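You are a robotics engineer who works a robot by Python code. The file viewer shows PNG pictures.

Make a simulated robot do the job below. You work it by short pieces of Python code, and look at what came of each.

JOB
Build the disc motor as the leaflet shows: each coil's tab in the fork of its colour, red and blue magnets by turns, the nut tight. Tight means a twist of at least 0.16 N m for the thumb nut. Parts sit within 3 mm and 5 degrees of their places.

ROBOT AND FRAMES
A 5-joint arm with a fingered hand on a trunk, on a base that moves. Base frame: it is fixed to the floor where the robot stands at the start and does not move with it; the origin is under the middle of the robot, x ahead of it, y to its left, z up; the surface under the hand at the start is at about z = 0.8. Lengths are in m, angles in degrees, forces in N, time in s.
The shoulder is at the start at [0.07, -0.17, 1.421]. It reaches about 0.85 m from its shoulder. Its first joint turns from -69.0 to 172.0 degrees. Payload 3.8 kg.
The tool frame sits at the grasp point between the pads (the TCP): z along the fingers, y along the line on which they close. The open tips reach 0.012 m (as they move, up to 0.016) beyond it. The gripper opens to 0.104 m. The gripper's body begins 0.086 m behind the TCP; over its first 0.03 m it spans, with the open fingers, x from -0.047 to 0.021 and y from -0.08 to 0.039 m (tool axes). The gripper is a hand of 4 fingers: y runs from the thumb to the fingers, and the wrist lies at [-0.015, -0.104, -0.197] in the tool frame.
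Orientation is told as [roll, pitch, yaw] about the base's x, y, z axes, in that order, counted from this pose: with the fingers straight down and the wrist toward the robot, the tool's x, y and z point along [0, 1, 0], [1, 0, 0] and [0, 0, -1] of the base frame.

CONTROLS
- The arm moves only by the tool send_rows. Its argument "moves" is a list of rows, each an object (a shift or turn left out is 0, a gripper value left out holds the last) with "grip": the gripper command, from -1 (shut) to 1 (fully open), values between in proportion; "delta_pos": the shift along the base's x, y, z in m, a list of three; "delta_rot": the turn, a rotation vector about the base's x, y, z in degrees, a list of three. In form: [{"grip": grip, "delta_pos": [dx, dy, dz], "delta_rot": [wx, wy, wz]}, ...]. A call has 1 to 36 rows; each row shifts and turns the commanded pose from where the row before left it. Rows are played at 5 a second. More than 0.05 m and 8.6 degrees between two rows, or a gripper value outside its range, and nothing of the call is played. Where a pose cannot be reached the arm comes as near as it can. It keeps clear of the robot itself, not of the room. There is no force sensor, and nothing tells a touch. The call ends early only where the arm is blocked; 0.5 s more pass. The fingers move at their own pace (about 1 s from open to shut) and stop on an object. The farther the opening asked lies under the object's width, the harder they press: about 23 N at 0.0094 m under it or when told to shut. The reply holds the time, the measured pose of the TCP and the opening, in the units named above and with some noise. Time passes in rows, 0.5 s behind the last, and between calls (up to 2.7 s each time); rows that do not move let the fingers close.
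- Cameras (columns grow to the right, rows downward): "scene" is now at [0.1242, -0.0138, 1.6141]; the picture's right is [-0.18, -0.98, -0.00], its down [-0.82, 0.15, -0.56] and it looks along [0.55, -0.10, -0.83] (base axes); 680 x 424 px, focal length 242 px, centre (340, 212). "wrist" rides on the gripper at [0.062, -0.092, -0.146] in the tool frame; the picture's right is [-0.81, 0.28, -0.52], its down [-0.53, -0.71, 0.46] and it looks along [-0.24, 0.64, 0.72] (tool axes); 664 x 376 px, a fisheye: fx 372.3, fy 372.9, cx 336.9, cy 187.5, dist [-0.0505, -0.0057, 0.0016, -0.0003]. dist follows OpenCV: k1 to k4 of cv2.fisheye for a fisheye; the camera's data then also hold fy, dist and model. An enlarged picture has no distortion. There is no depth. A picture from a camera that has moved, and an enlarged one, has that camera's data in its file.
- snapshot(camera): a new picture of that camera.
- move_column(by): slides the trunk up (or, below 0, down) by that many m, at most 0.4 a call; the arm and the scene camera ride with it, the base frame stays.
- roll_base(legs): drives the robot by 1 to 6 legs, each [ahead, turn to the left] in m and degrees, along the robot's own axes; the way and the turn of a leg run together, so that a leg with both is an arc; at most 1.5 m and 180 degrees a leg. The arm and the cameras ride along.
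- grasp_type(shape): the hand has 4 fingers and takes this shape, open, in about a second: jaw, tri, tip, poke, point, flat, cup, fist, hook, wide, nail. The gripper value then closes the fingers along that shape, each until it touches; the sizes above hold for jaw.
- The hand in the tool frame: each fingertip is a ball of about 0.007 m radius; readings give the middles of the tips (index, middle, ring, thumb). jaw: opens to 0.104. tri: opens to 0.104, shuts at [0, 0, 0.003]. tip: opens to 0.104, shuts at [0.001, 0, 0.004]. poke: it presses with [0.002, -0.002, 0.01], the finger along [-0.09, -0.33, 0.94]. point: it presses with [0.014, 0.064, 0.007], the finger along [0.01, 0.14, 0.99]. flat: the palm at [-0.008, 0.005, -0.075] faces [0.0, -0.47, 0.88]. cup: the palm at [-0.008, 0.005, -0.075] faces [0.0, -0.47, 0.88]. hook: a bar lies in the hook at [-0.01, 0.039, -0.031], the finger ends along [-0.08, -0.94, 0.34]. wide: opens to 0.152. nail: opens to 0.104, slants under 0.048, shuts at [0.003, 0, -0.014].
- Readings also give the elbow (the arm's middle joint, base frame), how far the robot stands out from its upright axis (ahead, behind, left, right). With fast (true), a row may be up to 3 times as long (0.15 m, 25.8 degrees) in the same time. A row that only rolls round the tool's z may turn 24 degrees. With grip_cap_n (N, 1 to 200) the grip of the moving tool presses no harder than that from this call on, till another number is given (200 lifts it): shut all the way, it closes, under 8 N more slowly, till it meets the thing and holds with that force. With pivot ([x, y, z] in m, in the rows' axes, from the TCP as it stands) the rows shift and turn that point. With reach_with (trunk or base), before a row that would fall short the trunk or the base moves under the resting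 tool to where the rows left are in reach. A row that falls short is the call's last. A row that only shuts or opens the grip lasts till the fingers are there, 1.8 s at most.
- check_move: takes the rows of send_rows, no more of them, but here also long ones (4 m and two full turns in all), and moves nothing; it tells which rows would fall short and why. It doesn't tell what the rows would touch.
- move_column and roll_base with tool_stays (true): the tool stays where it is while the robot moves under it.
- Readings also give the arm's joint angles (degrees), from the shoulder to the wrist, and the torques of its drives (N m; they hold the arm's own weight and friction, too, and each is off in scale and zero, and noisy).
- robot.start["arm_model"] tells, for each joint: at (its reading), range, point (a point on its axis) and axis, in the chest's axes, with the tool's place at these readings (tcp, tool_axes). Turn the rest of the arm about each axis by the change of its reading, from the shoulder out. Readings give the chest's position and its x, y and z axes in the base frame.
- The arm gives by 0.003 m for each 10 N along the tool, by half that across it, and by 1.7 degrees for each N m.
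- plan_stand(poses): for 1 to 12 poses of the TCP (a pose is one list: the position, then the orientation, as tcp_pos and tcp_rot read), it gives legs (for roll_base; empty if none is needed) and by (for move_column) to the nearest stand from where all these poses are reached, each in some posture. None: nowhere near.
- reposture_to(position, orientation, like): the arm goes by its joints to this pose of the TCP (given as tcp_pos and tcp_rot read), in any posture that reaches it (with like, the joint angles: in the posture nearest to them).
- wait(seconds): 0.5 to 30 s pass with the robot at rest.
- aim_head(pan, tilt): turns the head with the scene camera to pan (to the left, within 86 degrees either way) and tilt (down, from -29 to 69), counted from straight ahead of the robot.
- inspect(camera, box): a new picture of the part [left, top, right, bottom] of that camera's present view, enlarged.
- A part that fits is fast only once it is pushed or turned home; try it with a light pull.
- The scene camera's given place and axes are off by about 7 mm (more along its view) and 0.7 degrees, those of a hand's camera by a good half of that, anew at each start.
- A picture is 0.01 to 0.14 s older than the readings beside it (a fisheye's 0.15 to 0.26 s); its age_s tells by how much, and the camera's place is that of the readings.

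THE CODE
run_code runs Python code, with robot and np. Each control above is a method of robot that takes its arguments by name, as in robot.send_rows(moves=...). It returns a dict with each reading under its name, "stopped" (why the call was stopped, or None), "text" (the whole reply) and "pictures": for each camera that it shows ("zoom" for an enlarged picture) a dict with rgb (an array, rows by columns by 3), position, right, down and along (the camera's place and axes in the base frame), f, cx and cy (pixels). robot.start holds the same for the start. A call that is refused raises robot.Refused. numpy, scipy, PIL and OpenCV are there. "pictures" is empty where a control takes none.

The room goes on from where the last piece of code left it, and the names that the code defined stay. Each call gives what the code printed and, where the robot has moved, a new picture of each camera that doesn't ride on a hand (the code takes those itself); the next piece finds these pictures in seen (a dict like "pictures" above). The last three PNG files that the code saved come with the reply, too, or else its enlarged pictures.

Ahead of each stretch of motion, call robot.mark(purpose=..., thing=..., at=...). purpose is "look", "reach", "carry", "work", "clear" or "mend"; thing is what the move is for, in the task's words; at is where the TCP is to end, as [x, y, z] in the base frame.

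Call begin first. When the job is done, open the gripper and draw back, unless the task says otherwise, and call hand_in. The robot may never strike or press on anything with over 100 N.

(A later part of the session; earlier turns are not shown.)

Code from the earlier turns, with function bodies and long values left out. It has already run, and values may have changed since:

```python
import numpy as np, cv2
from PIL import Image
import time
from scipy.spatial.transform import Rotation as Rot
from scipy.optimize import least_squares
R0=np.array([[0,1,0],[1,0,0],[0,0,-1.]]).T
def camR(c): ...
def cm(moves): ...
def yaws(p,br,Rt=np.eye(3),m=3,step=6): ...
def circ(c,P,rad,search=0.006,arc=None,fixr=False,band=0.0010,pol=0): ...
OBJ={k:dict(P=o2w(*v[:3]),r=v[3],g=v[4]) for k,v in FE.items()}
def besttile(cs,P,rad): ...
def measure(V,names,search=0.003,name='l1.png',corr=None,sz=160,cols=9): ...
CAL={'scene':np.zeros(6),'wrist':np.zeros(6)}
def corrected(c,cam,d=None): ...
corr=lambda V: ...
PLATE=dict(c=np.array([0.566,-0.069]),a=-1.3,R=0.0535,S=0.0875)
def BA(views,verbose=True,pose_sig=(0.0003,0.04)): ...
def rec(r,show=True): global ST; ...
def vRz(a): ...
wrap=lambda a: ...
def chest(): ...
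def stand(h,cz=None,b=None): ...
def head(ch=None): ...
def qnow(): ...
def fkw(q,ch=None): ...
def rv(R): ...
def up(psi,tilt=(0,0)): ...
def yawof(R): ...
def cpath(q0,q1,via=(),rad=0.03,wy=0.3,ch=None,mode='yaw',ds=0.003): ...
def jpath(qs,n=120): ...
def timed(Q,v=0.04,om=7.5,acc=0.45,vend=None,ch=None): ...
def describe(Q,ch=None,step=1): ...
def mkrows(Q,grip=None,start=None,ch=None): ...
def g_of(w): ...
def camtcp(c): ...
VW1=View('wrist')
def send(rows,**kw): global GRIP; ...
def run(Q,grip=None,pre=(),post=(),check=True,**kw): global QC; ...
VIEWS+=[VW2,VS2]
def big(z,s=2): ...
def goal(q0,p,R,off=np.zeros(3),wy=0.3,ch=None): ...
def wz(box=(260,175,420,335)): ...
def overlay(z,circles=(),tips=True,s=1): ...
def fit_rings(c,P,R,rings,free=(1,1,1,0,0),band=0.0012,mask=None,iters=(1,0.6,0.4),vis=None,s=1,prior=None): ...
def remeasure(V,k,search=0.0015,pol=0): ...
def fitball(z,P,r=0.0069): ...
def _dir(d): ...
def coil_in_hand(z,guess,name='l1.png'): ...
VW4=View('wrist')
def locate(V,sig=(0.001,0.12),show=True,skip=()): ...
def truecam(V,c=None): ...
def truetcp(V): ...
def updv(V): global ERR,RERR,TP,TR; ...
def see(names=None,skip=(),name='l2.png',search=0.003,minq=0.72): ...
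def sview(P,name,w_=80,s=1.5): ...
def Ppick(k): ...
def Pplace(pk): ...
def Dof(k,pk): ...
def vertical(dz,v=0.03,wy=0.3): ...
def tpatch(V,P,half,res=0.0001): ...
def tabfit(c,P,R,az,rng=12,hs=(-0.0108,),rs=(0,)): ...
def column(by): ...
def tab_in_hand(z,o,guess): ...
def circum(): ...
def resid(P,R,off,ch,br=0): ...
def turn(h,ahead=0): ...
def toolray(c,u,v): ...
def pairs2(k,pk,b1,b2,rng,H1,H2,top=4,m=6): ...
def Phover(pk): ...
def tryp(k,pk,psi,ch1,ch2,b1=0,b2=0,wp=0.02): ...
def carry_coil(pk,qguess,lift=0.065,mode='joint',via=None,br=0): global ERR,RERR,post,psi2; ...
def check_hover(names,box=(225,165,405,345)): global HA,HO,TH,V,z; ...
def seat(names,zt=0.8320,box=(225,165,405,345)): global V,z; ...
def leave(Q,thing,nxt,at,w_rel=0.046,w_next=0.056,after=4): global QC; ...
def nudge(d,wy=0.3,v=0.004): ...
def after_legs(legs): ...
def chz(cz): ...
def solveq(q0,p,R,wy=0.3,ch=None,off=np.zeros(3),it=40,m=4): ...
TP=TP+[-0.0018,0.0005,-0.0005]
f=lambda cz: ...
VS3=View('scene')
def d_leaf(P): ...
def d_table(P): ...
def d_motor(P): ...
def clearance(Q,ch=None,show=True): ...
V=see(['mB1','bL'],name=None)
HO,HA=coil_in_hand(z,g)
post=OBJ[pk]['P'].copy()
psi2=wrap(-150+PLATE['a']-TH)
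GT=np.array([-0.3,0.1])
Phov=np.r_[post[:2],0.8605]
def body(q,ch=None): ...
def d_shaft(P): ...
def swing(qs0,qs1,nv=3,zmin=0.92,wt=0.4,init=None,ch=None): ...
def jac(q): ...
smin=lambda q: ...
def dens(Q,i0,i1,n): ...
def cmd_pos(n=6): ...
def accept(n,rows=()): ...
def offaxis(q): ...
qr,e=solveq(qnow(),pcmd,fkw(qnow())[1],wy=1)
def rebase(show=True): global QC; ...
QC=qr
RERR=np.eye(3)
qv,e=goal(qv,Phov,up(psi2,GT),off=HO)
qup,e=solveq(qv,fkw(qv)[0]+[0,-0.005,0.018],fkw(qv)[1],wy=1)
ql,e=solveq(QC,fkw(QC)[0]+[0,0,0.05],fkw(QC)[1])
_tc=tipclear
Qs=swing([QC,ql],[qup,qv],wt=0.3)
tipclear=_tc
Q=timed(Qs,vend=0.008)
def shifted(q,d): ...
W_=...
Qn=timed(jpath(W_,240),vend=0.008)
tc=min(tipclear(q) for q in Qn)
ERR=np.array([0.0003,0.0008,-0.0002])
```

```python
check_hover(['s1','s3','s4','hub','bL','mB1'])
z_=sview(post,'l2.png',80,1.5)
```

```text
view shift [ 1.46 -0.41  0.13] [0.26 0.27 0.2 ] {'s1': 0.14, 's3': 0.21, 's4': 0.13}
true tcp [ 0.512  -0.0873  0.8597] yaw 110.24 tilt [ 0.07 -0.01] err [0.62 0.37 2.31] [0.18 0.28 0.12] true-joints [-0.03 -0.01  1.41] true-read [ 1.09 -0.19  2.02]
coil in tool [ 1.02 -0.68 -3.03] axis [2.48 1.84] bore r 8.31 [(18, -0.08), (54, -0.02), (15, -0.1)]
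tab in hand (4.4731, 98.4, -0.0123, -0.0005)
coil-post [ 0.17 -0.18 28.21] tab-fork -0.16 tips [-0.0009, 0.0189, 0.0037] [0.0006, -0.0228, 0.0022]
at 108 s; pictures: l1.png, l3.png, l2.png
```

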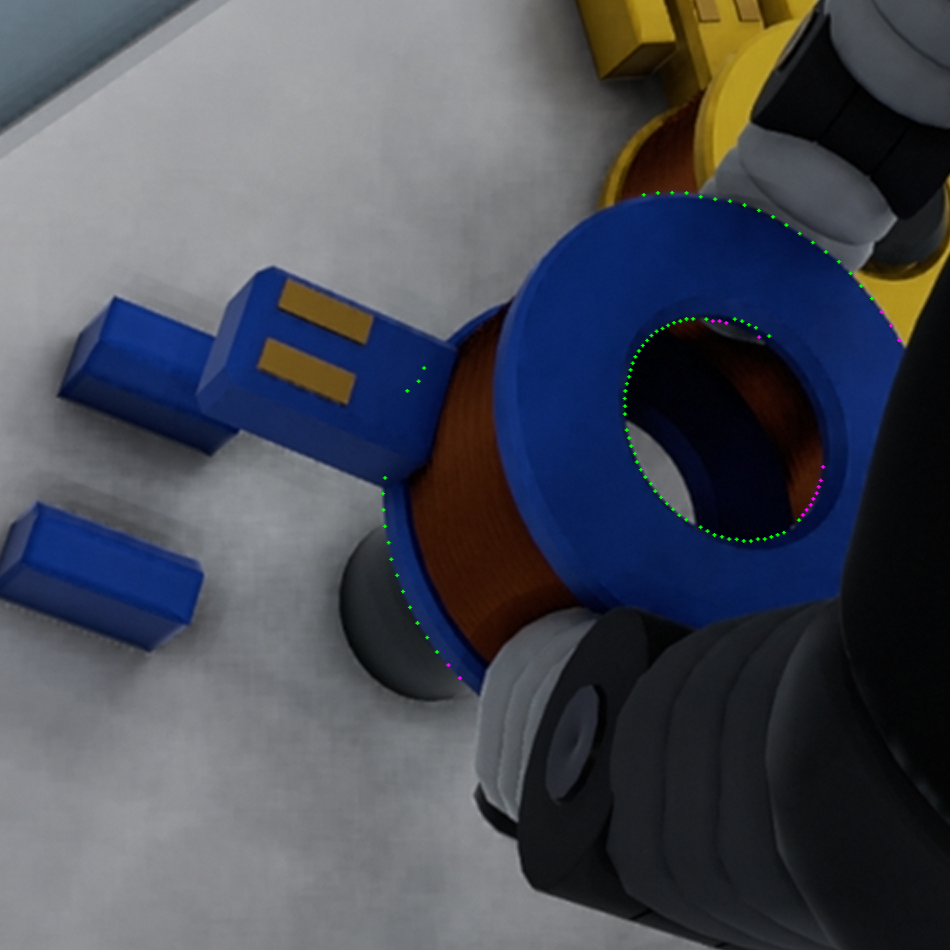

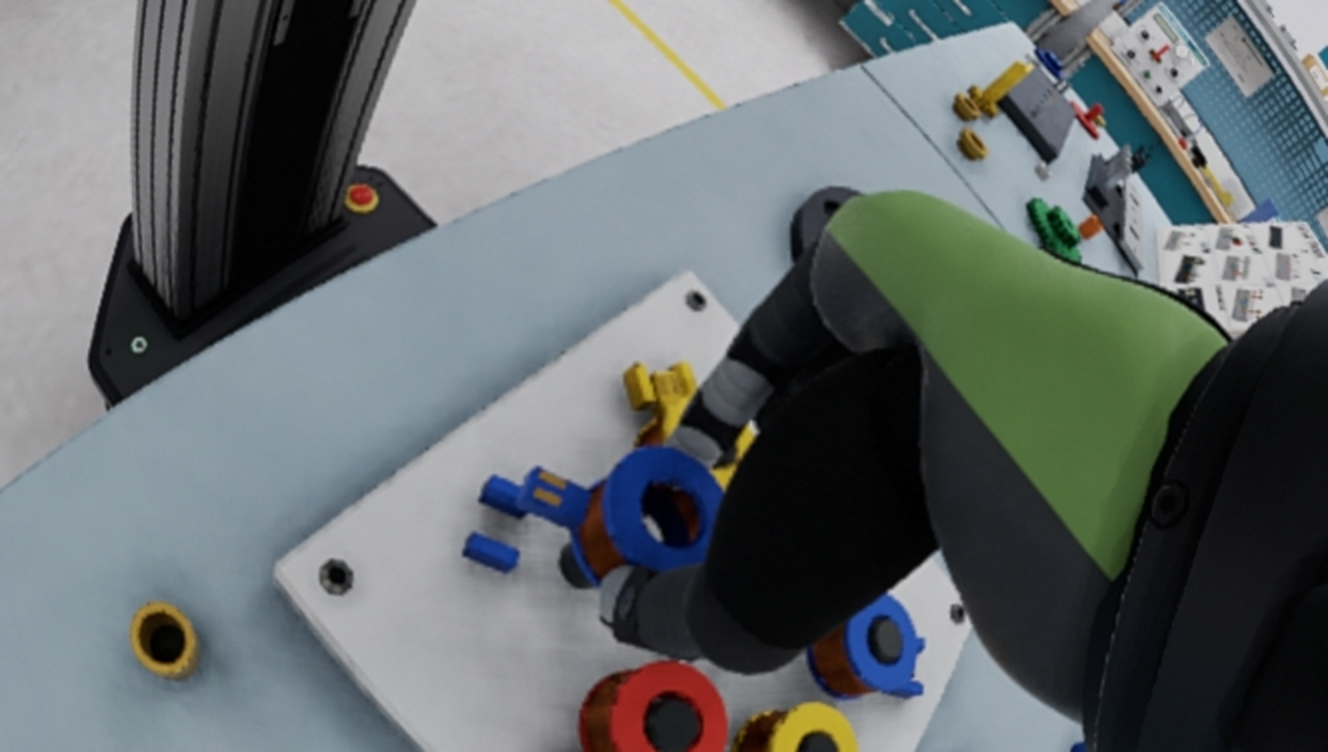

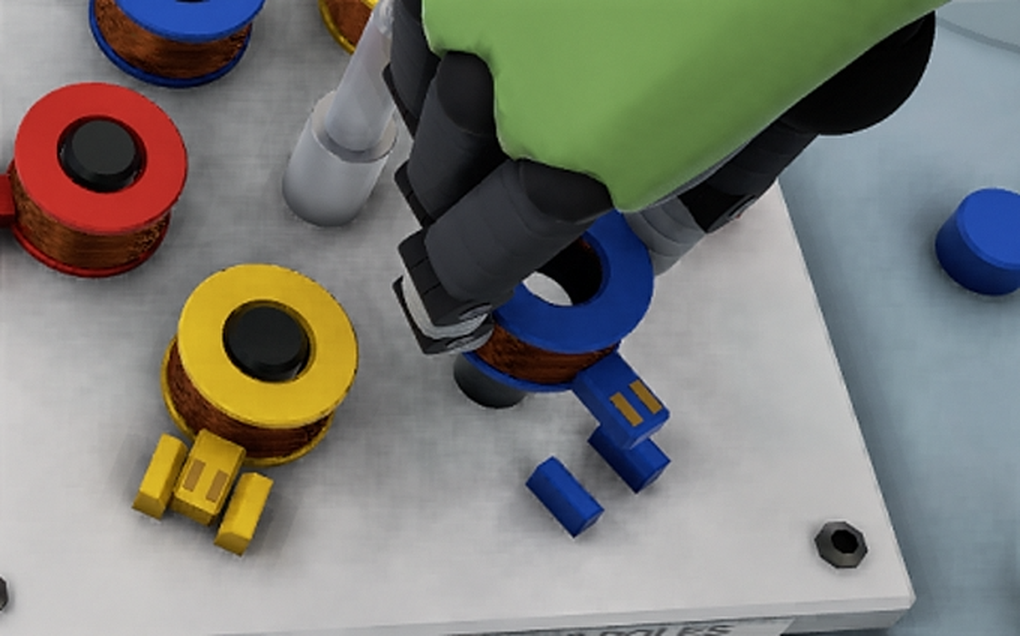

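```python
measure(V,['spacer'],0.003,None,corr); locate(V); VW6=V
seat(['s1','s3','s4','spacer'])
z_=sview(post,'l2.png',80,1.5)
```

```text
view shift [ 1.63 -0.53  0.09] [0.29 0.29 0.22] {'s1': 0.14, 's3': 0.19, 's4': 0.05, 'spacer': 0.06}
t 108.9 stop None tcp [0.5114, -0.0869, 0.8263] [-0.6, 0.4, 110.2] w 0.0276 q [-55.1, 134.9, 0.0, 111.6, 0.0, 33.2, 41.9] chest [0.1306, 0.1365, 1.1688] base [0.1313, 0.1396, 5.5]
q-qc [ 0.25 -0.09  0.35 -0.42 -0.07]
dtorque [-0.82  0.01  0.11  0.33  0.   -0.13 -0.04]
view shift [ 1.16 -1.74  1.49] [ 0.02 -0.04  0.04] {'s3': 0.03, 's4': 0.03, 'spacer': 0.03}
true tcp [ 0.5117 -0.0874  0.8272] yaw 110.09 tilt [ 0.4  -0.56] err [1.01 1.06 0.36] [ 0.06 -0.33 -0.03] true-joints [ 0.71  0.01 -0.43] true-read [ 0.27 -0.5   0.87]
tab in hand (2.9, 95.65, -0.0123, -0.0015)
coil-post [-0.19 -0.28 -4.35] tab-fork -3.06 tips [-0.0009, 0.0189, 0.0037] [0.0024, -0.0225, 0.0018]
at 109 s; pictures: scene, l1.png, l2.png
```

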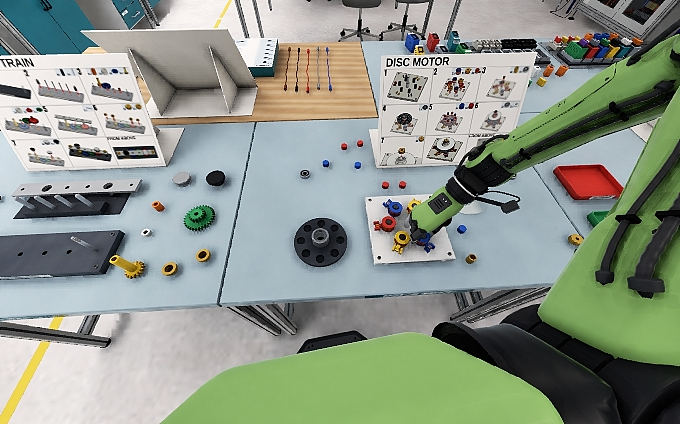

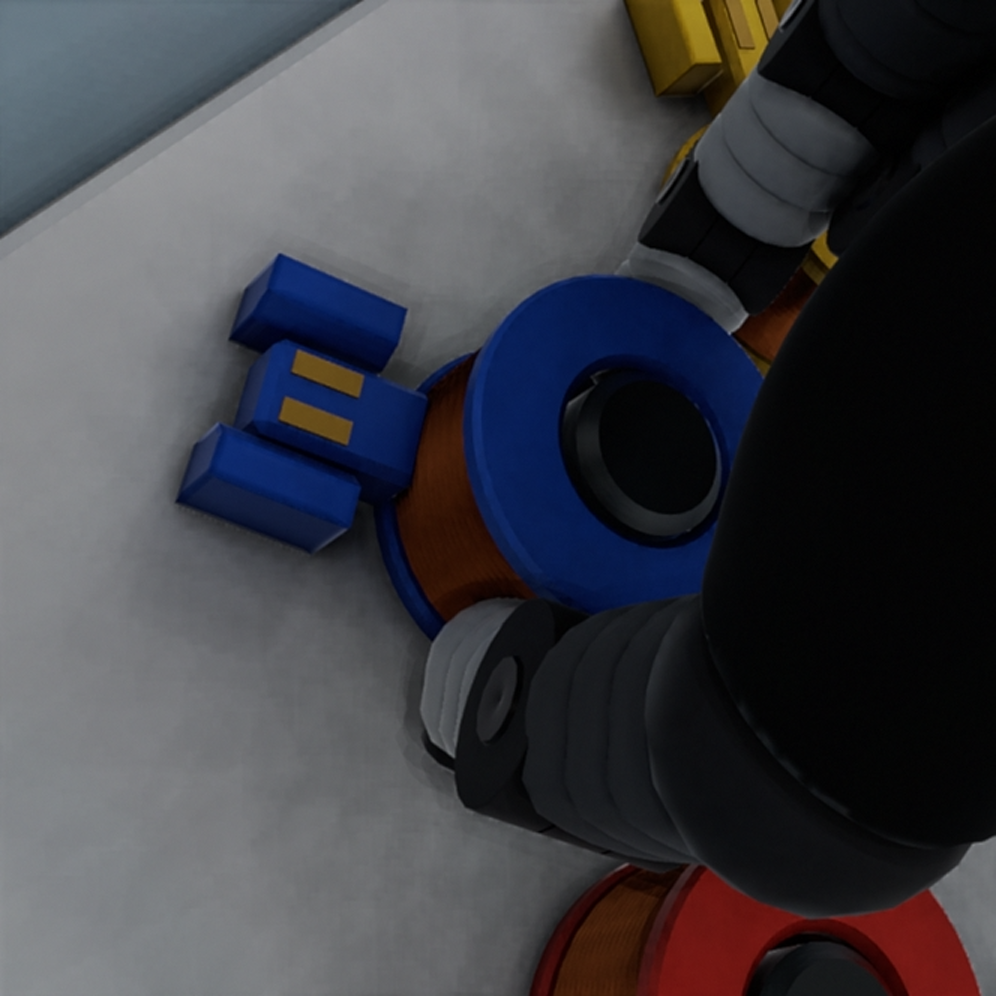

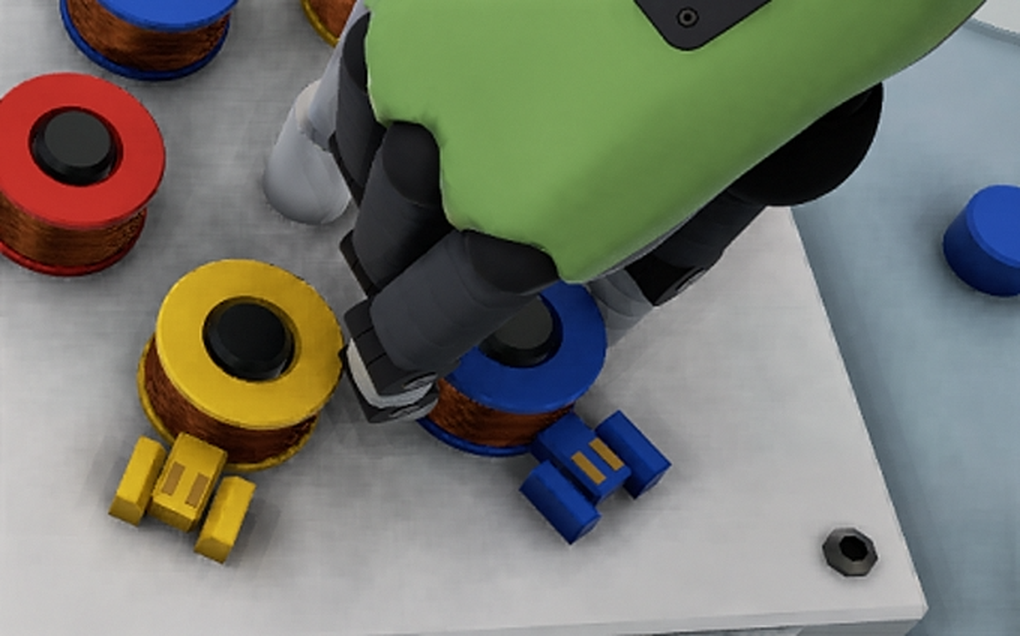

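```python
VIEWS+=[VS3,VW6]; BA(VIEWS,1,pose_sig=(0.001,0.1))
c=truecam(VS3,VS3.get(np.r_[PLATE['c'],0.86],0.04))
Image.fromarray(big(c)).save('l1.png')
cw=truecam(VW4,besttile(VW4.tiles,OBJ['top']['P'],0.005))
for nm,r_,z0,side in (('collar',0.009,0.8405,0),('shoulder',0.006,0.884,0),('top',0.003,0.900,0)):
    for Vv in (VW4,VW1):
        cc=besttile(Vv.tiles,np.r_[PLATE['c'],z0],r_+0.002)
        if cc is None: continue
        best=[]
        for zz in np.arange(z0-0.005,z0+0.0051,0.001):
            p,_,info=fit_rings(truecam(Vv,cc),np.r_[PLATE['c'],zz],np.eye(3),[(r_,0,(-100,101))],(0,0,1,0,0),band=0.0006); best.append((info[0][0],round(p[2],4)))
        print(nm,sorted(set(best),reverse=True)[:4])
c0,C0=chest()
for cz in (1.26,1.29,1.32,1.35):
    print(cz)
    for nm,P in (('bL',OBJ['bL']['P']),('spacer',OBJ['spacer']['P']),('hub',OBJ['hub']['P']),('mR2',OBJ['mR2']['P']),('mR1',OBJ['mR1']['P']),('mB3',OBJ['mB3']['P']),('shaft.92',np.r_[PLATE['c'],0.915]),('shaft.85',np.r_[PLATE['c'],0.85]),('near pocket',np.r_[PLATE['c']-[0.049,0],0.865])):
        print('   ',nm,[(round(a+head()),q.round().astype(int).tolist()) for a,q in yaws(C0.T@(P-np.r_[c0[:2],cz]),0)])
```

```text
cost 22.5 n 720
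scene [-5.91  6.35 -7.49 -0.23  0.18 -0.25] +- [1.48 1.33 2.13 0.07 0.1  0.12]
wrist [ 0.83 -0.56  0.21  0.19 -0.05 -0.12] +- [0.51 0.52 0.93 0.1  0.09 0.11]
plate [ 0.5562 -0.063 ] [0.77 0.72] -1.14 [0.0521 0.0871]
{'bear': (0.8082, 13.04), 'coil': (0.8191, 8.39), 'hub': (0.8334, 21.1), 'mag': (0.811, 9.93), 'nut': (0.8147, 14.06), 'post': (0.8345, 7.91), 'ring': (0.8151, 21.41), 'screw': (0.8148, 2.48), 'spacer': (0.8192, 6.38), 'top': (0.8973, 3.93)} sd z [1.3 1.2 1.8 1.2 1.5 1.2 1.3 1.2 1.2 1.1]
collar [(40, np.float64(0.8399)), (39, np.float64(0.8399)), (17, np.float64(0.8425)), (15, np.float64(0.8433))]
shoulder [(40, np.float64(0.8819)), (17, np.float64(0.8858)), (14, np.float64(0.8807)), (14, np.float64(0.8773))]
top [(44, np.float64(0.8989)), (43, np.float64(0.8989)), (25, np.float64(0.8896)), (22, np.float64(0.8958))]
top [(41, np.float64(0.8989)), (23, np.float64(0.899)), (16, np.float64(0.8958)), (15, np.float64(0.8958))]
1.26
    bL [(30, [32, -15, 65, -63, -21])]
    spacer [(-43, [-37, 49, 133, -80, 85]), (-23, [-49, 66, 131, -59, 88])]
    hub []
    mR2 [(1, [56, 3, 22, -41, 2])]
    mR1 [(8, [53, -2, 28, -44, -2])]
    mB3 [(-51, [-16, 36, 120, -87, 72])]
    shaft.92 [(-18, [-2, 17, 139, -103, 29])]
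    shaft.85 [(-14, [-10, 16, 131, -87, 27])]
    near pocket [(-14, [-18, 19, 140, -89, 30])]
1.29
    bL [(29, [32, -14, 60, -57, -20])]
    spacer [(-24, [-44, 53, 126, -58, 76]), (-5, [-51, 66, 123, -40, 74]), (34, [-58, 83, 112, -6, 60])]
    hub []
    mR2 []
    mR1 []
    mB3 [(-44, [-18, 36, 115, -77, 67])]
    shaft.92 [(-16, [-6, 17, 135, -95, 28])]
    shaft.85 [(-12, [-12, 15, 126, -79, 26])]
    near pocket [(-12, [-20, 18, 135, -81, 29])]
1.32
    bL [(28, [32, -13, 52, -50, -19])]
    spacer [(-20, [-41, 47, 120, -51, 66])]
    hub []
    mR2 []
    mR1 []
    mB3 [(-38, [-19, 34, 110, -67, 62])]
    shaft.92 [(-14, [-9, 16, 131, -88, 27])]
    shaft.85 [(-11, [-14, 15, 121, -73, 24])]
    near pocket [(-10, [-22, 17, 130, -73, 27])]
1.35
    bL [(27, [34, -13, 43, -42, -18])]
    spacer [(-19, [-39, 42, 114, -46, 59])]
    hub []
    mR2 []
    mR1 []
    mB3 [(-33, [-19, 32, 104, -59, 56])]
    shaft.92 [(-13, [-12, 16, 127, -81, 26])]
    shaft.85 [(-9, [-14, 14, 116, -66, 22])]
    near pocket [(-8, [-23, 16, 125, -67, 25])]
at 109 s; pictures: l1.png
```

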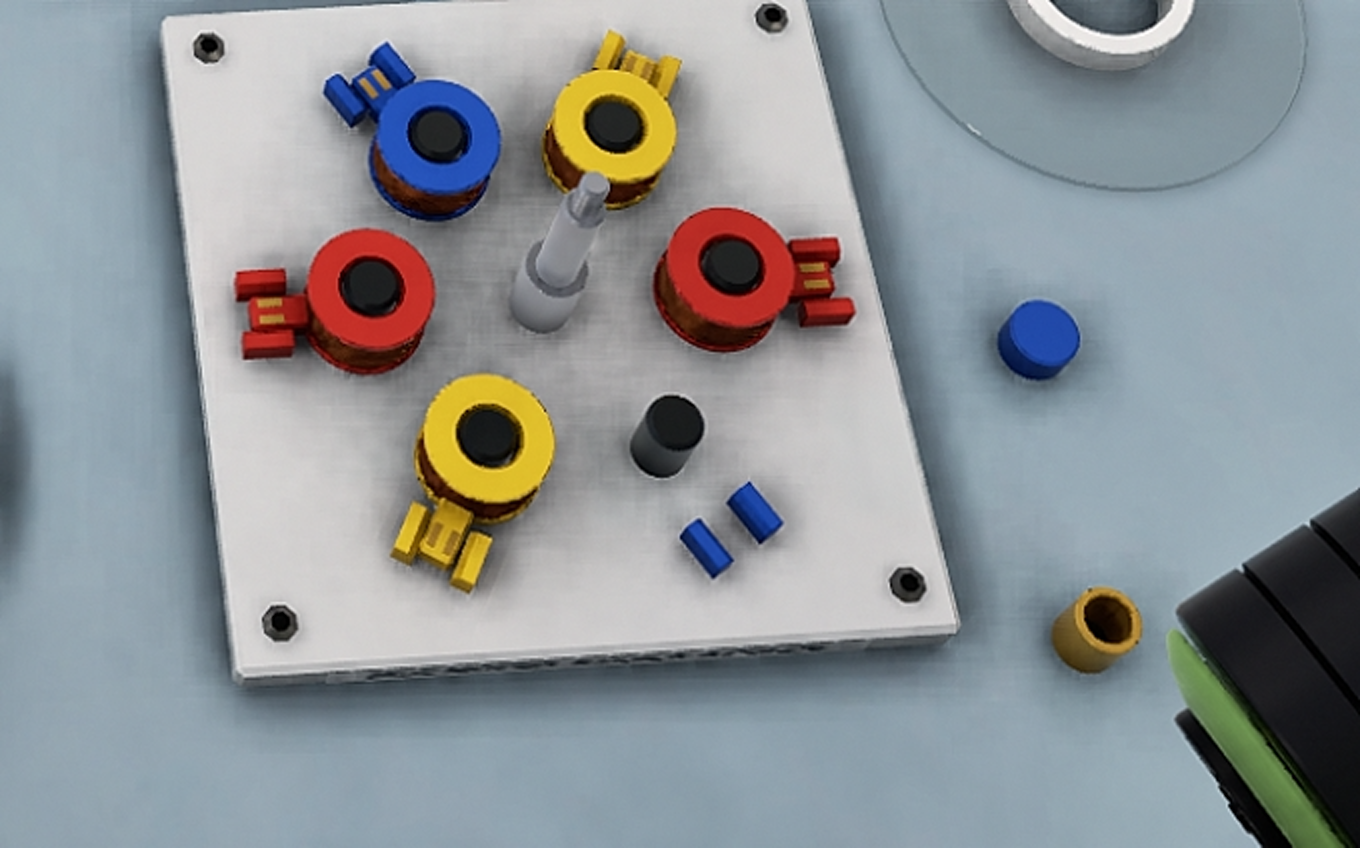

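```python
def survey(h,czs,b=None,items=None):
    items=items or (('bL',OBJ['bL']['P']),('spacer',OBJ['spacer']['P']),('hub',OBJ['hub']['P']),('mR2',OBJ['mR2']['P']),('mR1',OBJ['mR1']['P']),('mB3',OBJ['mB3']['P']),('shaft.92',np.r_[PLATE['c'],0.915]),('shaft.85',np.r_[PLATE['c'],0.85]),('near pocket',np.r_[PLATE['c']-[0.049,0],0.865]),('right pocket',np.r_[PLATE['c']-[0,0.049],0.865]))
    for cz in czs:
        c,C=stand(h,cz,b); print('h',h,'cz',cz)
        for nm,P in items: print('   ',nm,[(round(a+h),q.round().astype(int).tolist(),round(float(smin(q)),2)) for a,q in yaws(C.T@(P-c),0)])
survey(15,(1.29,1.34,1.40)); survey(20,(1.30,1.34,1.40))
```

```text
h 15 cz 1.29
    bL [(24, [26, -5, 71, -60, -8], 0.12)]
    spacer [(-70, [-38, 45, 128, -95, 112], 0.08)]
    hub [(31, [-13, -14, 124, -75, -23], 0.1)]
    mR2 [(-5, [45, 12, 35, -45, 14], 0.05)]
    mR1 [(2, [44, 8, 40, -47, 9], 0.06)]
    mB3 [(-8, [-51, 72, 114, -38, 91], 0.05), (39, [-57, 84, 99, 5, 65], 0.09)]
    shaft.92 [(-27, [-14, 31, 139, -100, 56], 0.08)]
    shaft.85 [(-17, [-21, 30, 130, -80, 50], 0.08)]
    near pocket [(-13, [-31, 35, 138, -78, 55], 0.06)]
    right pocket [(-36, [-20, 37, 130, -90, 70], 0.08)]
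h 15 cz 1.34
    bL [(23, [27, -5, 60, -50, -7], 0.1)]
    spacer [(-103, [-24, 32, 112, -109, 126], 0.12), (39, [-60, 70, 102, 3, 51], 0.09)]
    hub [(29, [-15, -13, 115, -65, -21], 0.11)]
    mR2 []
    mR1 []
    mB3 [(-112, [-6, 30, 94, -110, 124], 0.12), (-37, [-32, 45, 108, -61, 81], 0.08)]
    shaft.92 [(-20, [-20, 30, 132, -85, 52], 0.08)]
    shaft.85 [(-12, [-23, 27, 121, -67, 44], 0.09)]
    near pocket [(-7, [-33, 31, 129, -64, 47], 0.08)]
    right pocket [(-25, [-25, 36, 122, -73, 62], 0.08)]
h 15 cz 1.4
    bL [(22, [32, -4, 39, -34, -6], 0.06)]
    spacer [(-119, [-16, 26, 95, -105, 135], 0.12), (4, [-47, 46, 99, -18, 54], 0.09)]
    hub [(27, [-15, -11, 103, -52, -18], 0.12)]
    mR2 []
    mR1 []
    mB3 [(-126, [1, 26, 75, -104, 134], 0.1), (-23, [-29, 38, 94, -40, 64], 0.1)]
    shaft.92 [(-12, [-23, 27, 122, -68, 45], 0.09)]
    shaft.85 [(-7, [-22, 23, 109, -53, 37], 0.1)]
    near pocket [(-3, [-32, 26, 117, -52, 38], 0.09)]
    right pocket [(-16, [-25, 31, 110, -56, 52], 0.1)]
h 20 cz 1.3
    bL [(20, [23, 0, 74, -60, 0], 0.12)]
    spacer [(-61, [-50, 53, 127, -85, 121], 0.06)]
    hub [(29, [-16, -8, 124, -72, -13], 0.11)]
    mR2 [(-8, [41, 17, 41, -47, 21], 0.06)]
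    mR1 [(-1, [39, 12, 45, -49, 16], 0.07)]
    mB3 [(-29, [-51, 67, 116, -55, 106], 0.04), (57, [-61, 84, 90, 21, 53], 0.1)]
    shaft.92 [(-34, [-19, 37, 139, -102, 72], 0.08)]
    shaft.85 [(-18, [-27, 37, 129, -77, 63], 0.07)]
    near pocket [(-7, [-42, 48, 137, -68, 68], 0.05), (16, [-52, 69, 133, -46, 72], 0.05)]
    right pocket [(-45, [-25, 41, 129, -94, 86], 0.08), (2, [-53, 80, 127, -48, 95], 0.04)]
h 20 cz 1.34
    bL [(20, [24, 0, 65, -52, 0], 0.11)]
    spacer [(-82, [-37, 39, 117, -95, 123], 0.1)]
    hub [(28, [-17, -8, 117, -64, -12], 0.11)]
    mR2 [(-6, [50, 16, 14, -29, 17], 0.01)]
    mR1 [(0, [44, 12, 27, -36, 14], 0.03)]
    mB3 [(-51, [-35, 46, 109, -71, 99], 0.08), (14, [-51, 65, 98, -13, 70], 0.09)]
    shaft.92 [(-24, [-25, 38, 133, -86, 67], 0.07)]
    shaft.85 [(-11, [-29, 35, 122, -65, 56], 0.08)]
    near pocket [(-1, [-41, 43, 129, -57, 58], 0.06)]
    right pocket [(-27, [-31, 43, 123, -73, 76], 0.07)]
h 20 cz 1.4
    bL [(20, [27, 0, 47, -37, 0], 0.08)]
    spacer [(-103, [-26, 30, 100, -97, 131], 0.12), (20, [-53, 51, 94, -4, 51], 0.09)]
    hub [(26, [-17, -6, 105, -52, -10], 0.11)]
    mR2 []
    mR1 []
    mB3 [(-105, [-11, 30, 85, -96, 125], 0.12), (-13, [-37, 44, 93, -30, 68], 0.1)]
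    shaft.92 [(-12, [-29, 35, 123, -66, 57], 0.08)]
    shaft.85 [(-5, [-28, 29, 110, -51, 46], 0.1)]
    near pocket [(2, [-38, 33, 117, -47, 46], 0.09)]
    right pocket [(-13, [-32, 38, 111, -53, 61], 0.09)]
at 109 s; pictures: none, as the robot has not moved
```

```python
robot.mark(purpose='clear',thing='last blue coil',at=(TP+[0,0,0.19]).tolist())
send([{'grip':g_of(0.039)}])
column(1.355-chest()[0][2])
robot.mark(purpose='reach',thing='bearing',at=np.r_[OBJ['bL']['P'][:2],0.8095].tolist())
rec(robot.grasp_type(shape='tri')); GRIP=1; rebase()
def upright(P,off=np.zeros(3),psi=None,ch=None,tilt=(0,0)):
    """joints with the tool upright (at that tilt) and its point off at P; the yaw comes out of the arm"""
    c,C=ch or chest(); Rt=up(0,tilt)@R0.T; L=yaws(C.T@(np.array(P)-c),0,Rt); h=head((c,C))
    a,q=min(L,key=lambda s:abs(wrap(s[0]+h-(psi if psi is not None else h))))
    for _ in range(4): q,e=solveq(q,P,up(yawof(fkw(q,ch)[1]),tilt),0.02,ch,np.array(off,float))
    return q
HELD=[]
Pb=np.r_[OBJ['bL']['P'][:2],0.8095]; qh=upright(Pb+[0,0,0.03]); qu=upright(Pb+[0,0,0.075])
Qs=swing([QC],[qu,qh],wt=0.15,zmin=0.94); Q=timed(Qs,vend=0.012); describe(Q,step=3); clearance(Q); print(len(Q),min(tipclear(q) for q in Q)); print(cm(mkrows(Q)[:36]))
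```

```text
t 110.4 stop None tcp [0.5114, -0.0883, 0.8263] [-0.7, 0.3, 110.1] w 0.0378 q [-55.1, 134.9, 0.0, 111.5, 0.0, 33.3, 41.8] chest [0.1306, 0.1357, 1.1689] base [0.1313, 0.1396, 5.5]
t 113.1 stop None tcp [0.5116, -0.0866, 1.0124] [-0.5, 0.4, 110.1] w 0.0386 q [-55.1, 135.0, 0.0, 111.6, 0.0, 33.2, 42.0] chest [0.1314, 0.1373, 1.3534] base [0.1313, 0.1396, 5.5]
q-qc [ 0.25  0.01  0.35 -0.42  0.03]
t 114.0 stop None tcp [0.5116, -0.0862, 1.0129] [-0.5, 0.5, 110.1] w 0.096 q [-55.1, 135.0, 0.0, 111.6, 0.0, 33.2, 42.0] chest [0.1311, 0.1376, 1.3534] base [0.1313, 0.1396, 5.5]
rebase by [ 0.39 -0.32  1.45] cmd-joints [ 0.03 -1.45  0.56]
0 [ 0.512 -0.088  1.013] yaw 110.1 [-0.1 -0.2] [-55. 135. 111.  34.  42.]
3 [ 0.513 -0.093  1.002] yaw 96.4 [-2.8 -5.5] [-53. 122. 114.  25.  43.]
6 [ 0.518 -0.095  0.989] yaw 75.7 [ -9.2 -10.2] [-50. 104. 119.  11.  45.]
9 [ 0.527 -0.095  0.982] yaw 54.5 [-16.8 -10.8] [-46.  85. 124.  -2.  46.]
12 [ 0.54  -0.092  0.977] yaw 32.7 [-23.8  -7. ] [-40.  65. 127. -16.  44.]
15 [ 0.562 -0.078  0.971] yaw 10.7 [-28.    1.3] [-32.  41. 129. -31.  40.]
18 [ 0.613 -0.02   0.955] yaw -5.9 [-22.8  10.1] [-15.  12. 125. -50.  25.]
21 [0.68  0.074 0.935] yaw 4.1 [-9.5  6.1] [  6.  -5. 109. -68.   2.]
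24 [0.741 0.166 0.921] yaw 23.0 [-1.7  1.6] [ 24. -12.  82. -69. -16.]
27 [0.767 0.208 0.867] yaw 29.1 [ 0.1 -0.1] [ 32. -14.  58. -55. -20.]
30 [0.766 0.206 0.84 ] yaw 27.9 [-0.  0.] [ 32. -13.  52. -50. -19.]
clearance {'leaflet': (0.14, 22, 18), 'table': (0.095, 30, 23), 'motor': (0.097, 18, 23)}
31 0.04343363323351775
would fall short: row 23, 24, 25, 26 (row 23: the arm would meet the robot's body; short by 0.011 m and 2.0 degrees; another posture of the arm reaches the last pose; with reach_with the robot looks for a place from which the rows are in reach)
at 114 s; pictures: scene
```

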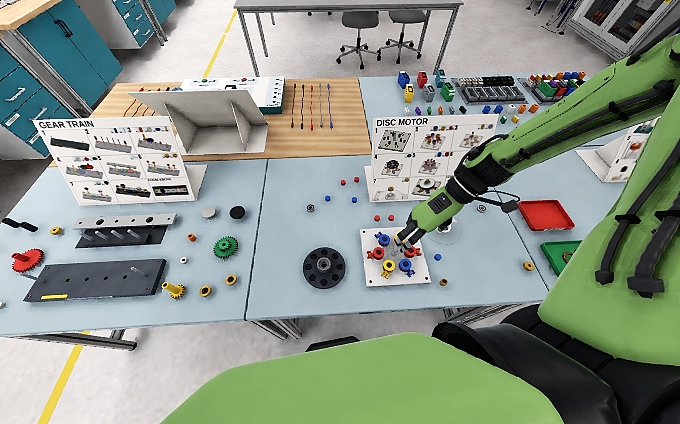

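```python
def okq(q):
    p0,Ra=fkw(QC); p1,Rb=fkw(q); t=cm([{'delta_pos':(p1-p0).tolist(),'delta_rot':np.degrees(rv(Rb@Ra.T)).tolist()}]); return t.startswith('every') or 'another posture of the arm reaches' in t
t=time.time()
for j1,j4,j6 in ((-20,115,-60),(-10,115,-70),(10,100,-70),(25,70,-60),(35,50,-50)):
    print(j1,[(j2,okq(np.array([j1,j2,j4,j6,1.6*j2]))) for j2 in (0,-4,-7,-10,-13)])
print(time.time()-t)
```

```text
-20 [(0, True), (-4, False), (-7, False), (-10, False), (-13, False)]
-10 [(0, True), (-4, True), (-7, True), (-10, True), (-13, False)]
10 [(0, True), (-4, True), (-7, True), (-10, False), (-13, False)]
25 [(0, True), (-4, True), (-7, True), (-10, True), (-13, False)]
35 [(0, True), (-4, True), (-7, True), (-10, True), (-13, True)]
5.25099515914917
at 114 s; pictures: scene
```

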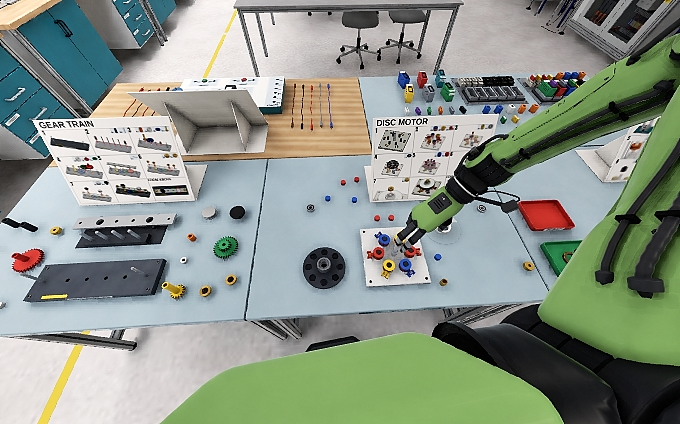

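```python
it=(('bL',Pb),('spacer',OBJ['spacer']['P']),('hub',OBJ['hub']['P']),('hub up',OBJ['hub']['P']+[0,0,0.05]),('shaft.94',np.r_[PLATE['c'],0.94]),('shaft.91',np.r_[PLATE['c'],0.91]),('shaft.85',np.r_[PLATE['c'],0.85]))
survey(25,(1.3534,1.39,1.42),items=it)
print([(j1,j2,okq(np.array([j1,j2,112,-58,1.6*j2]))) for j1 in (-19,-17) for j2 in (1,-1,-2)])
```

```text
h 25 cz 1.3534
    bL [(18, [21, 5, 67, -51, 7], 0.12)]
    spacer [(-75, [-45, 43, 116, -86, 127], 0.09)]
    hub [(27, [-19, -2, 117, -60, -3], 0.11)]
    hub up [(27, [-18, -2, 126, -71, -3], 0.1)]
    shaft.94 [(-38, [-27, 42, 136, -99, 86], 0.07)]
    shaft.91 [(-24, [-34, 45, 132, -81, 80], 0.06), (9, [-51, 72, 128, -48, 85], 0.04)]
    shaft.85 [(-5, [-37, 43, 120, -56, 65], 0.07)]
h 25 cz 1.39
    bL [(18, [22, 4, 57, -43, 7], 0.1)]
    spacer [(-87, [-37, 36, 106, -89, 129], 0.11), (39, [-60, 57, 89, 11, 45], 0.09)]
    hub [(27, [-19, -2, 109, -53, -3], 0.11)]
    hub up [(27, [-19, -2, 119, -63, -3], 0.11)]
    shaft.94 [(-21, [-35, 46, 130, -77, 79], 0.06), (13, [-51, 72, 126, -44, 81], 0.05)]
    shaft.91 [(-10, [-37, 46, 125, -63, 71], 0.06)]
    shaft.85 [(-1, [-35, 38, 112, -48, 56], 0.09)]
h 25 cz 1.42
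    bL [(18, [25, 4, 46, -34, 6], 0.07)]
    spacer [(-95, [-32, 32, 98, -89, 132], 0.12), (26, [-54, 48, 86, 5, 47], 0.09)]
    hub [(26, [-18, -2, 102, -47, -2], 0.11)]
    hub up [(27, [-19, -2, 113, -57, -3], 0.11)]
    shaft.94 [(-10, [-37, 46, 125, -63, 71], 0.06)]
    shaft.91 [(-4, [-37, 42, 118, -54, 63], 0.08)]
    shaft.85 [(0, [-33, 34, 105, -42, 51], 0.1)]
[(-19, 1, True), (-19, -1, True), (-19, -2, True), (-17, 1, True), (-17, -1, True), (-17, -2, True)]
at 114 s; pictures: scene
```

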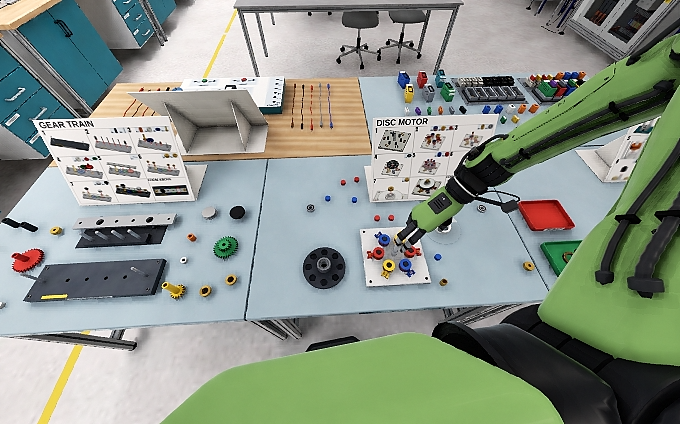

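```python
turn(25.5); rebase()
qh=upright(Pb+[0,0,0.028]); qu=upright(Pb+[0,0,0.07])
Qs=swing([QC],[qu,qh],wt=0.15,zmin=0.94); Q=timed(Qs,vend=0.012); describe(Q,step=4); clearance(Q); print(len(Q),min(tipclear(q) for q in Q))
run(Q,g_of(0.05)); rebase()
```

```text
t 115.8 stop None tcp [0.5637, 0.0538, 1.014] [-0.6, 0.4, 129.9] w 0.0984 q [-55.0, 134.9, 0.0, 111.6, 0.0, 33.3, 42.0] chest [0.1305, 0.1362, 1.3539] base [0.1334, 0.1368, 25.2]
heading 25.2 q-qc [ 0.18  0.16  0.61 -0.98  0.06]
rebase by [ 0.2   1.95 -0.31] cmd-joints [ 0.62  0.44 -0.31]
0 [0.565 0.055 1.013] yaw 129.8 [ 0.7 -0.7] [-55. 135. 112.  33.  42.]
4 [0.574 0.044 0.994] yaw 108.7 [-2.4 -5.6] [-53. 119. 115.  20.  47.]
8 [0.59  0.035 0.979] yaw 80.6 [-10.   -9.3] [-48.  97. 120.   3.  51.]
12 [0.613 0.033 0.972] yaw 52.3 [-19.1  -7.9] [-41.  73. 124. -16.  51.]
16 [0.641 0.045 0.959] yaw 23.1 [-23.2   0.1] [-28.  45. 126. -38.  46.]
20 [0.707 0.137 0.922] yaw 6.6 [-9.8  5.3] [  1.  13. 110. -65.  26.]
24 [0.767 0.208 0.864] yaw 17.3 [ 0.1 -0.1] [ 21.   5.  78. -62.   8.]
27 [0.766 0.206 0.838] yaw 17.4 [-0.  0.] [ 20.   5.  73. -57.   8.]
clearance {'leaflet': (0.157, 20, 18), 'table': (0.093, 27, 23), 'motor': (0.121, 14, 23)}
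28 0.09096746052720855
t 121.4 stop None tcp [0.7652, 0.2063, 0.8361] [0.1, -0.3, 17.4] w 0.0499 q [19.8, 4.9, 0.0, 73.7, 0.0, -56.5, 7.7] chest [0.1314, 0.1373, 1.3532] base [0.1334, 0.1368, 25.2]
q-qc [-0.35 -0.03  0.38  0.32  0.05]
rebase by [-0.94 -0.45  0.86] cmd-joints [-0.12 -0.67  0.96]
at 121 s; pictures: scene
```

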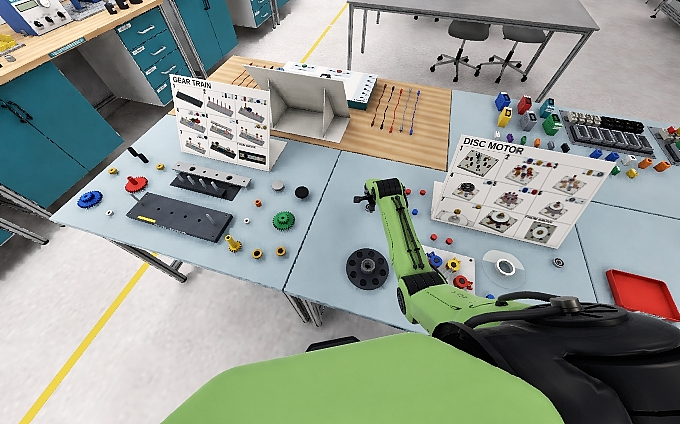

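```python
V=see(['bL','mB1','mR1','mR2']); print(V.obs['bL'][1],'in tool',(TR.T@(OBJ['bL']['P']-TP)*1e3).round(2),ST['fingertips'])
def goal_up(P,off=np.zeros(3),k=1.0,tilt=(0,0)):
    q=QC
    for _ in range(4): q,e=solveq(q,np.array(P)-k*ERR,RERR.T@up(yawof(fkw(q)[1]),tilt),0.03,None,np.array(off,float))
    print('rest',e.round(2)); return q
def descend(q1,v=0.012,vend=0.005,side=0.5,**kw):
    p0=fkw(QC)[0]; pe=fkw(q1)[0]; via=[np.r_[pe[:2],p0[2]+side*(pe[2]-p0[2])]]
    run(timed(cpath(QC,q1,via=via,rad=0.004,mode='joint',ds=0.001),v=v,vend=vend),**kw); rebase()
tq=np.array(ST['joint torques'])
descend(goal_up(np.r_[OBJ['bL']['P'][:2],0.8090],[0,-0.0007,0]))
print('dtorque',(np.array(ST['joint torques'])-tq).round(2),ST['fingertips'])
V=see(['bL','mB1','mR1','mR2']); print(V.obs['bL'][1],'in tool',(TR.T@(OBJ['bL']['P']-TP)*1e3).round(2))
Image.fromarray(overlay(wz(),s=1)).resize((1000,1000),Image.LANCZOS).save('l1.png')
```

```text
view shift [ 0.91 -1.21  0.83] [-0.04 -0.04 -0.02] {'bL': 0.02}
true tcp [0.7671 0.2072 0.8371] yaw 17.31 tilt [-0.38  0.07] err [ 1.56  1.1  -0.38] [ 0.09 -0.04 -0.03] true-joints [1.45 0.42 0.57] true-read [1.86 0.92 0.98]
0.012902715753070235 in tool [-0.47 -1.85 28.88] [[0.0088, 0.0326, 0.0038], [-0.0089, 0.0317, 0.0042], [-0.0254, -0.0072, -0.0556], [0.0001, -0.0332, 0.0032]]
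rest [-0.   -0.    0.    0.    0.    0.03]
t 123.0 stop None tcp [0.7638, 0.2056, 0.8119] [0.2, -0.1, 17.4] w 0.0496 q [20.5, 4.7, 0.0, 67.6, 0.0, -51.4, 7.7] chest [0.1294, 0.138, 1.3541] base [0.1334, 0.1368, 25.2]
q-qc [ 0.24 -0.06 -0.07 -0.1   0.37]
rebase by [ 1.61 -0.74 -1.6 ] cmd-joints [ 0.43 -2.28 -3.16]
dtorque [-2.38  0.58  0.04 -1.55  0.02 -0.42 -0.04] [[0.0087, 0.0323, 0.0035], [-0.0089, 0.0317, 0.0042], [-0.0254, -0.0072, -0.0556], [0.0001, -0.0332, 0.0032]]
view shift [-0.76 -0.15 -0.53] [-0.    0.04 -0.01] {'bL': 0.02}
true tcp [0.7643 0.2076 0.8126] yaw 17.46 tilt [-0.13  0.24] err [-0.53  2.12  3.3 ] [ 0.18 -0.01  0.19] true-joints [-0.1  -0.15  0.14] true-read [0.54 1.98 0.73]
0.013223820679351923 in tool [-1.61  0.82  4.44]
at 123 s; pictures: scene, l2.png, l1.png
```

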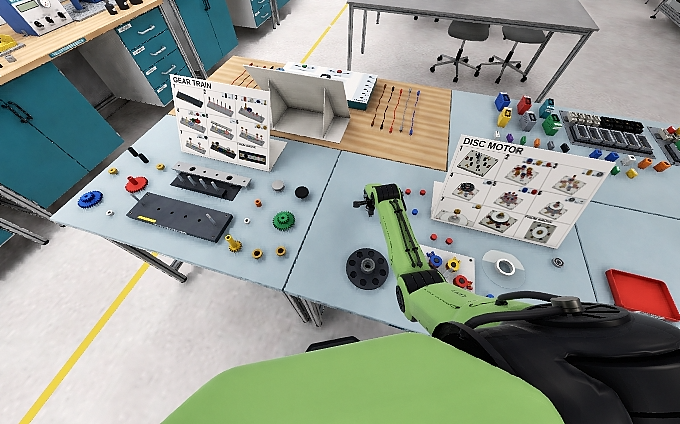

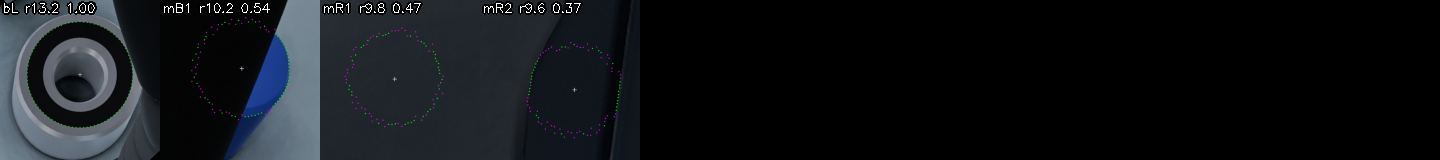

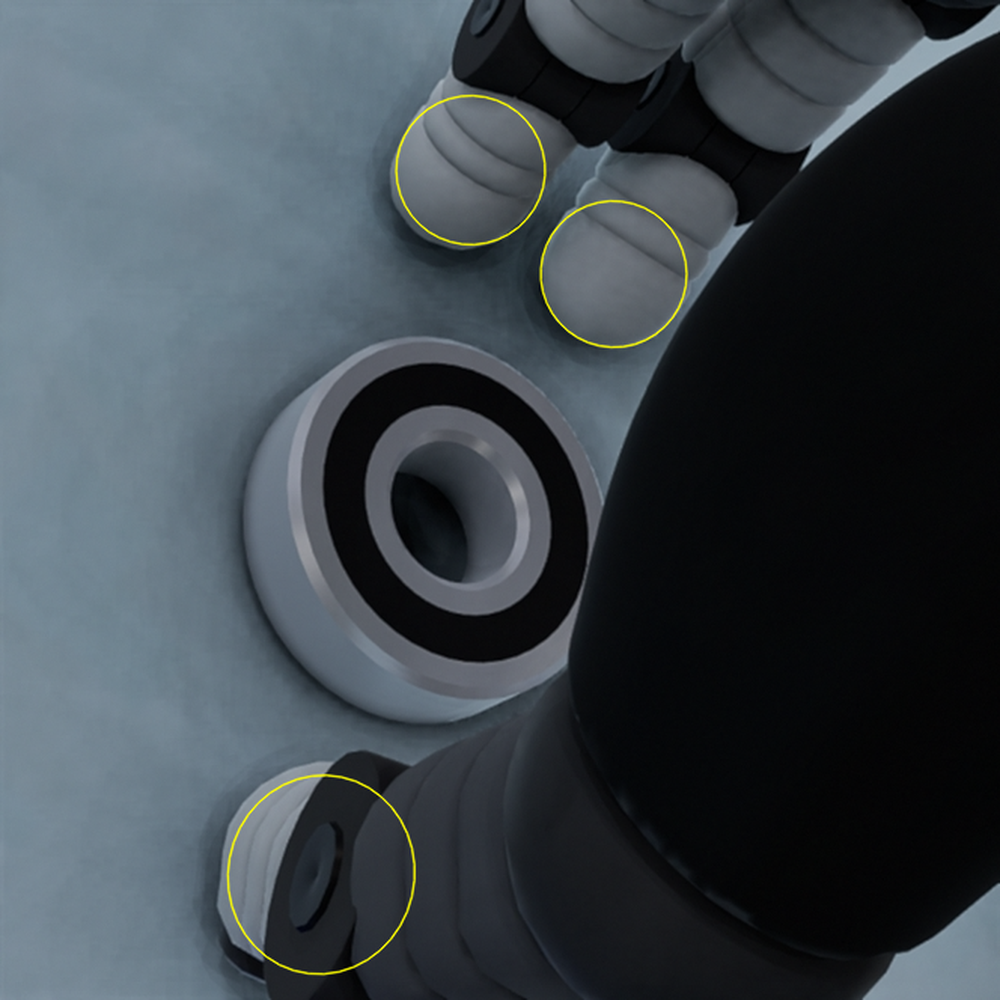

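```python
SIGR={'bear':0.00003,'ring':0.00005,'hub':0.00008,'mag':0.00006,'nut':0.00008,'spacer':0.00006,'pocket':0.00008,'screw':0.0001,'post':0.00006,'coil':0.0001,'top':0.0002}
def locate(V,sig=(0.001,0.12),show=True,skip=()):
    ks=[k for k in V.obs if k not in skip]
    if not ks: V.dv=np.zeros(6); print('no features'); return
    R=camR(V.base); o=np.array(V.base['position']); X=(np.array([V.obs[k][0] for k in ks])-o)@R; d=np.linalg.norm(X,axis=1); U=X/d[:,None]
    sg=np.array([np.hypot(0.35*V.obs[k][3],0.00015) for k in ks]); D=np.array([OBJ[k]['P'] for k in ks]); ar=np.array([V.obs[k][1] for k in ks])/d; r0=np.array([OBJ[k]['r'] for k in ks]); sr=np.array([np.hypot(SIGR.get(OBJ[k]['g'],1e-4),0.25*V.obs[k][3]) for k in ks])
    def f(dv,det=False):
        dd=CAL[V.cam]+dv; Y=(D-o-R@dd[:3])@(R@Rot.from_rotvec(dd[3:]).as_matrix()); n=np.linalg.norm(Y,axis=1); e=Y-U*n[:,None]
        if det: return {k:(round(float(a)*1e3,2),round(float(b)*1e3,2)) for k,a,b in zip(ks,np.linalg.norm(e,axis=1),ar*n-r0)}
        return np.r_[(e/sg[:,None]).ravel(),(ar*n-r0)/sr,dv[:3]/sig[0],dv[3:]/np.radians(sig[1])]
    V.dv=least_squares(f,np.zeros(6),x_scale=0.001,loss='soft_l1',f_scale=2).x
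    if show: print('view shift',(R@V.dv[:3]*1e3).round(2),(R@V.dv[3:]*57.3).round(2),f(V.dv,True))
locate(V); updv(V); g=TR.T@(OBJ['bL']['P']-TP); print(g*1e3)
send([{'grip':-1}]); print(ST['fingertips'])
def round_in_hand(z,guess,rings,name='l1.png',depth=True,tilt=False,search=0.003,band=0.0006):
    c=corrected(z,'wrist'); p,R=camtcp(z); P=p+R@guess; vis=big(z); Rg=R@np.diag([1,-1,-1.]); r0,h0,_=rings[0]
    P1,r_,inl,_,_=circ(c,P+Rg[:,2]*h0,r0,search,band=0.0008); P1=P1-Rg[:,2]*h0
    P2,R2,info=fit_rings(c,P1,Rg,rings,(1,1,depth,tilt,tilt),band=band,vis=vis,s=2,prior=(1,1,0.0007,0.05,0.05))
    if name: Image.fromarray(vis[150:1200,100:1150]).save(name)
    o=R.T@(P2-p); ax=R.T@R2[:,2]; print('in tool',(o*1e3).round(2),'axis',np.degrees(ax[:2]).round(2),'r %.2f'%(r_*1e3),info); return o,ax
z=wz(); c=corrected(z,'wrist'); p,R=camtcp(z)
print([circ(c,p+R@g,r_,0.003,band=0.0007)[1:3] for r_ in (0.013,0.009)])
BEAR=[(0.01304,0,0),(0.0091,0,0),(0.016,-0.0095,(-60,61))]
HO,HA=round_in_hand(z,g,BEAR[:1])
```

```text
view shift [ 0.53 -0.54 -2.34] [-0.    0.04 -0.01] {'bL': (0.02, 0.04)}
true tcp [0.7656 0.2072 0.8108] yaw 17.46 tilt [-0.13  0.24] err [0.75 1.74 1.48] [ 0.17 -0.01  0.19] true-joints [ 1.19 -0.54 -1.68] true-read [ 1.83  1.6  -1.09]
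[-0.84900507 -0.28933776  2.62350053]
t 123.7 stop None tcp [0.7639, 0.2054, 0.8122] [0.2, 0.0, 17.3] w 0.0386 q [20.5, 4.7, 0.0, 67.7, 0.0, -51.5, 7.7] chest [0.1297, 0.1381, 1.354] base [0.1334, 0.1368, 25.2]
[[0.0092, 0.0248, 0.0047], [-0.0094, 0.0242, 0.004], [-0.0254, -0.0072, -0.0556], [0.0, -0.0301, 0.0041]]
[(np.float64(0.013040230653046783), np.float64(1.0)), (np.float64(0.009191956577733444), np.float64(1.0))]
in tool [-0.66 -0.89  2.59] axis [ 0. -0.] r 13.04 [(90, -0.0)]
at 124 s; pictures: scene, l1.png
```

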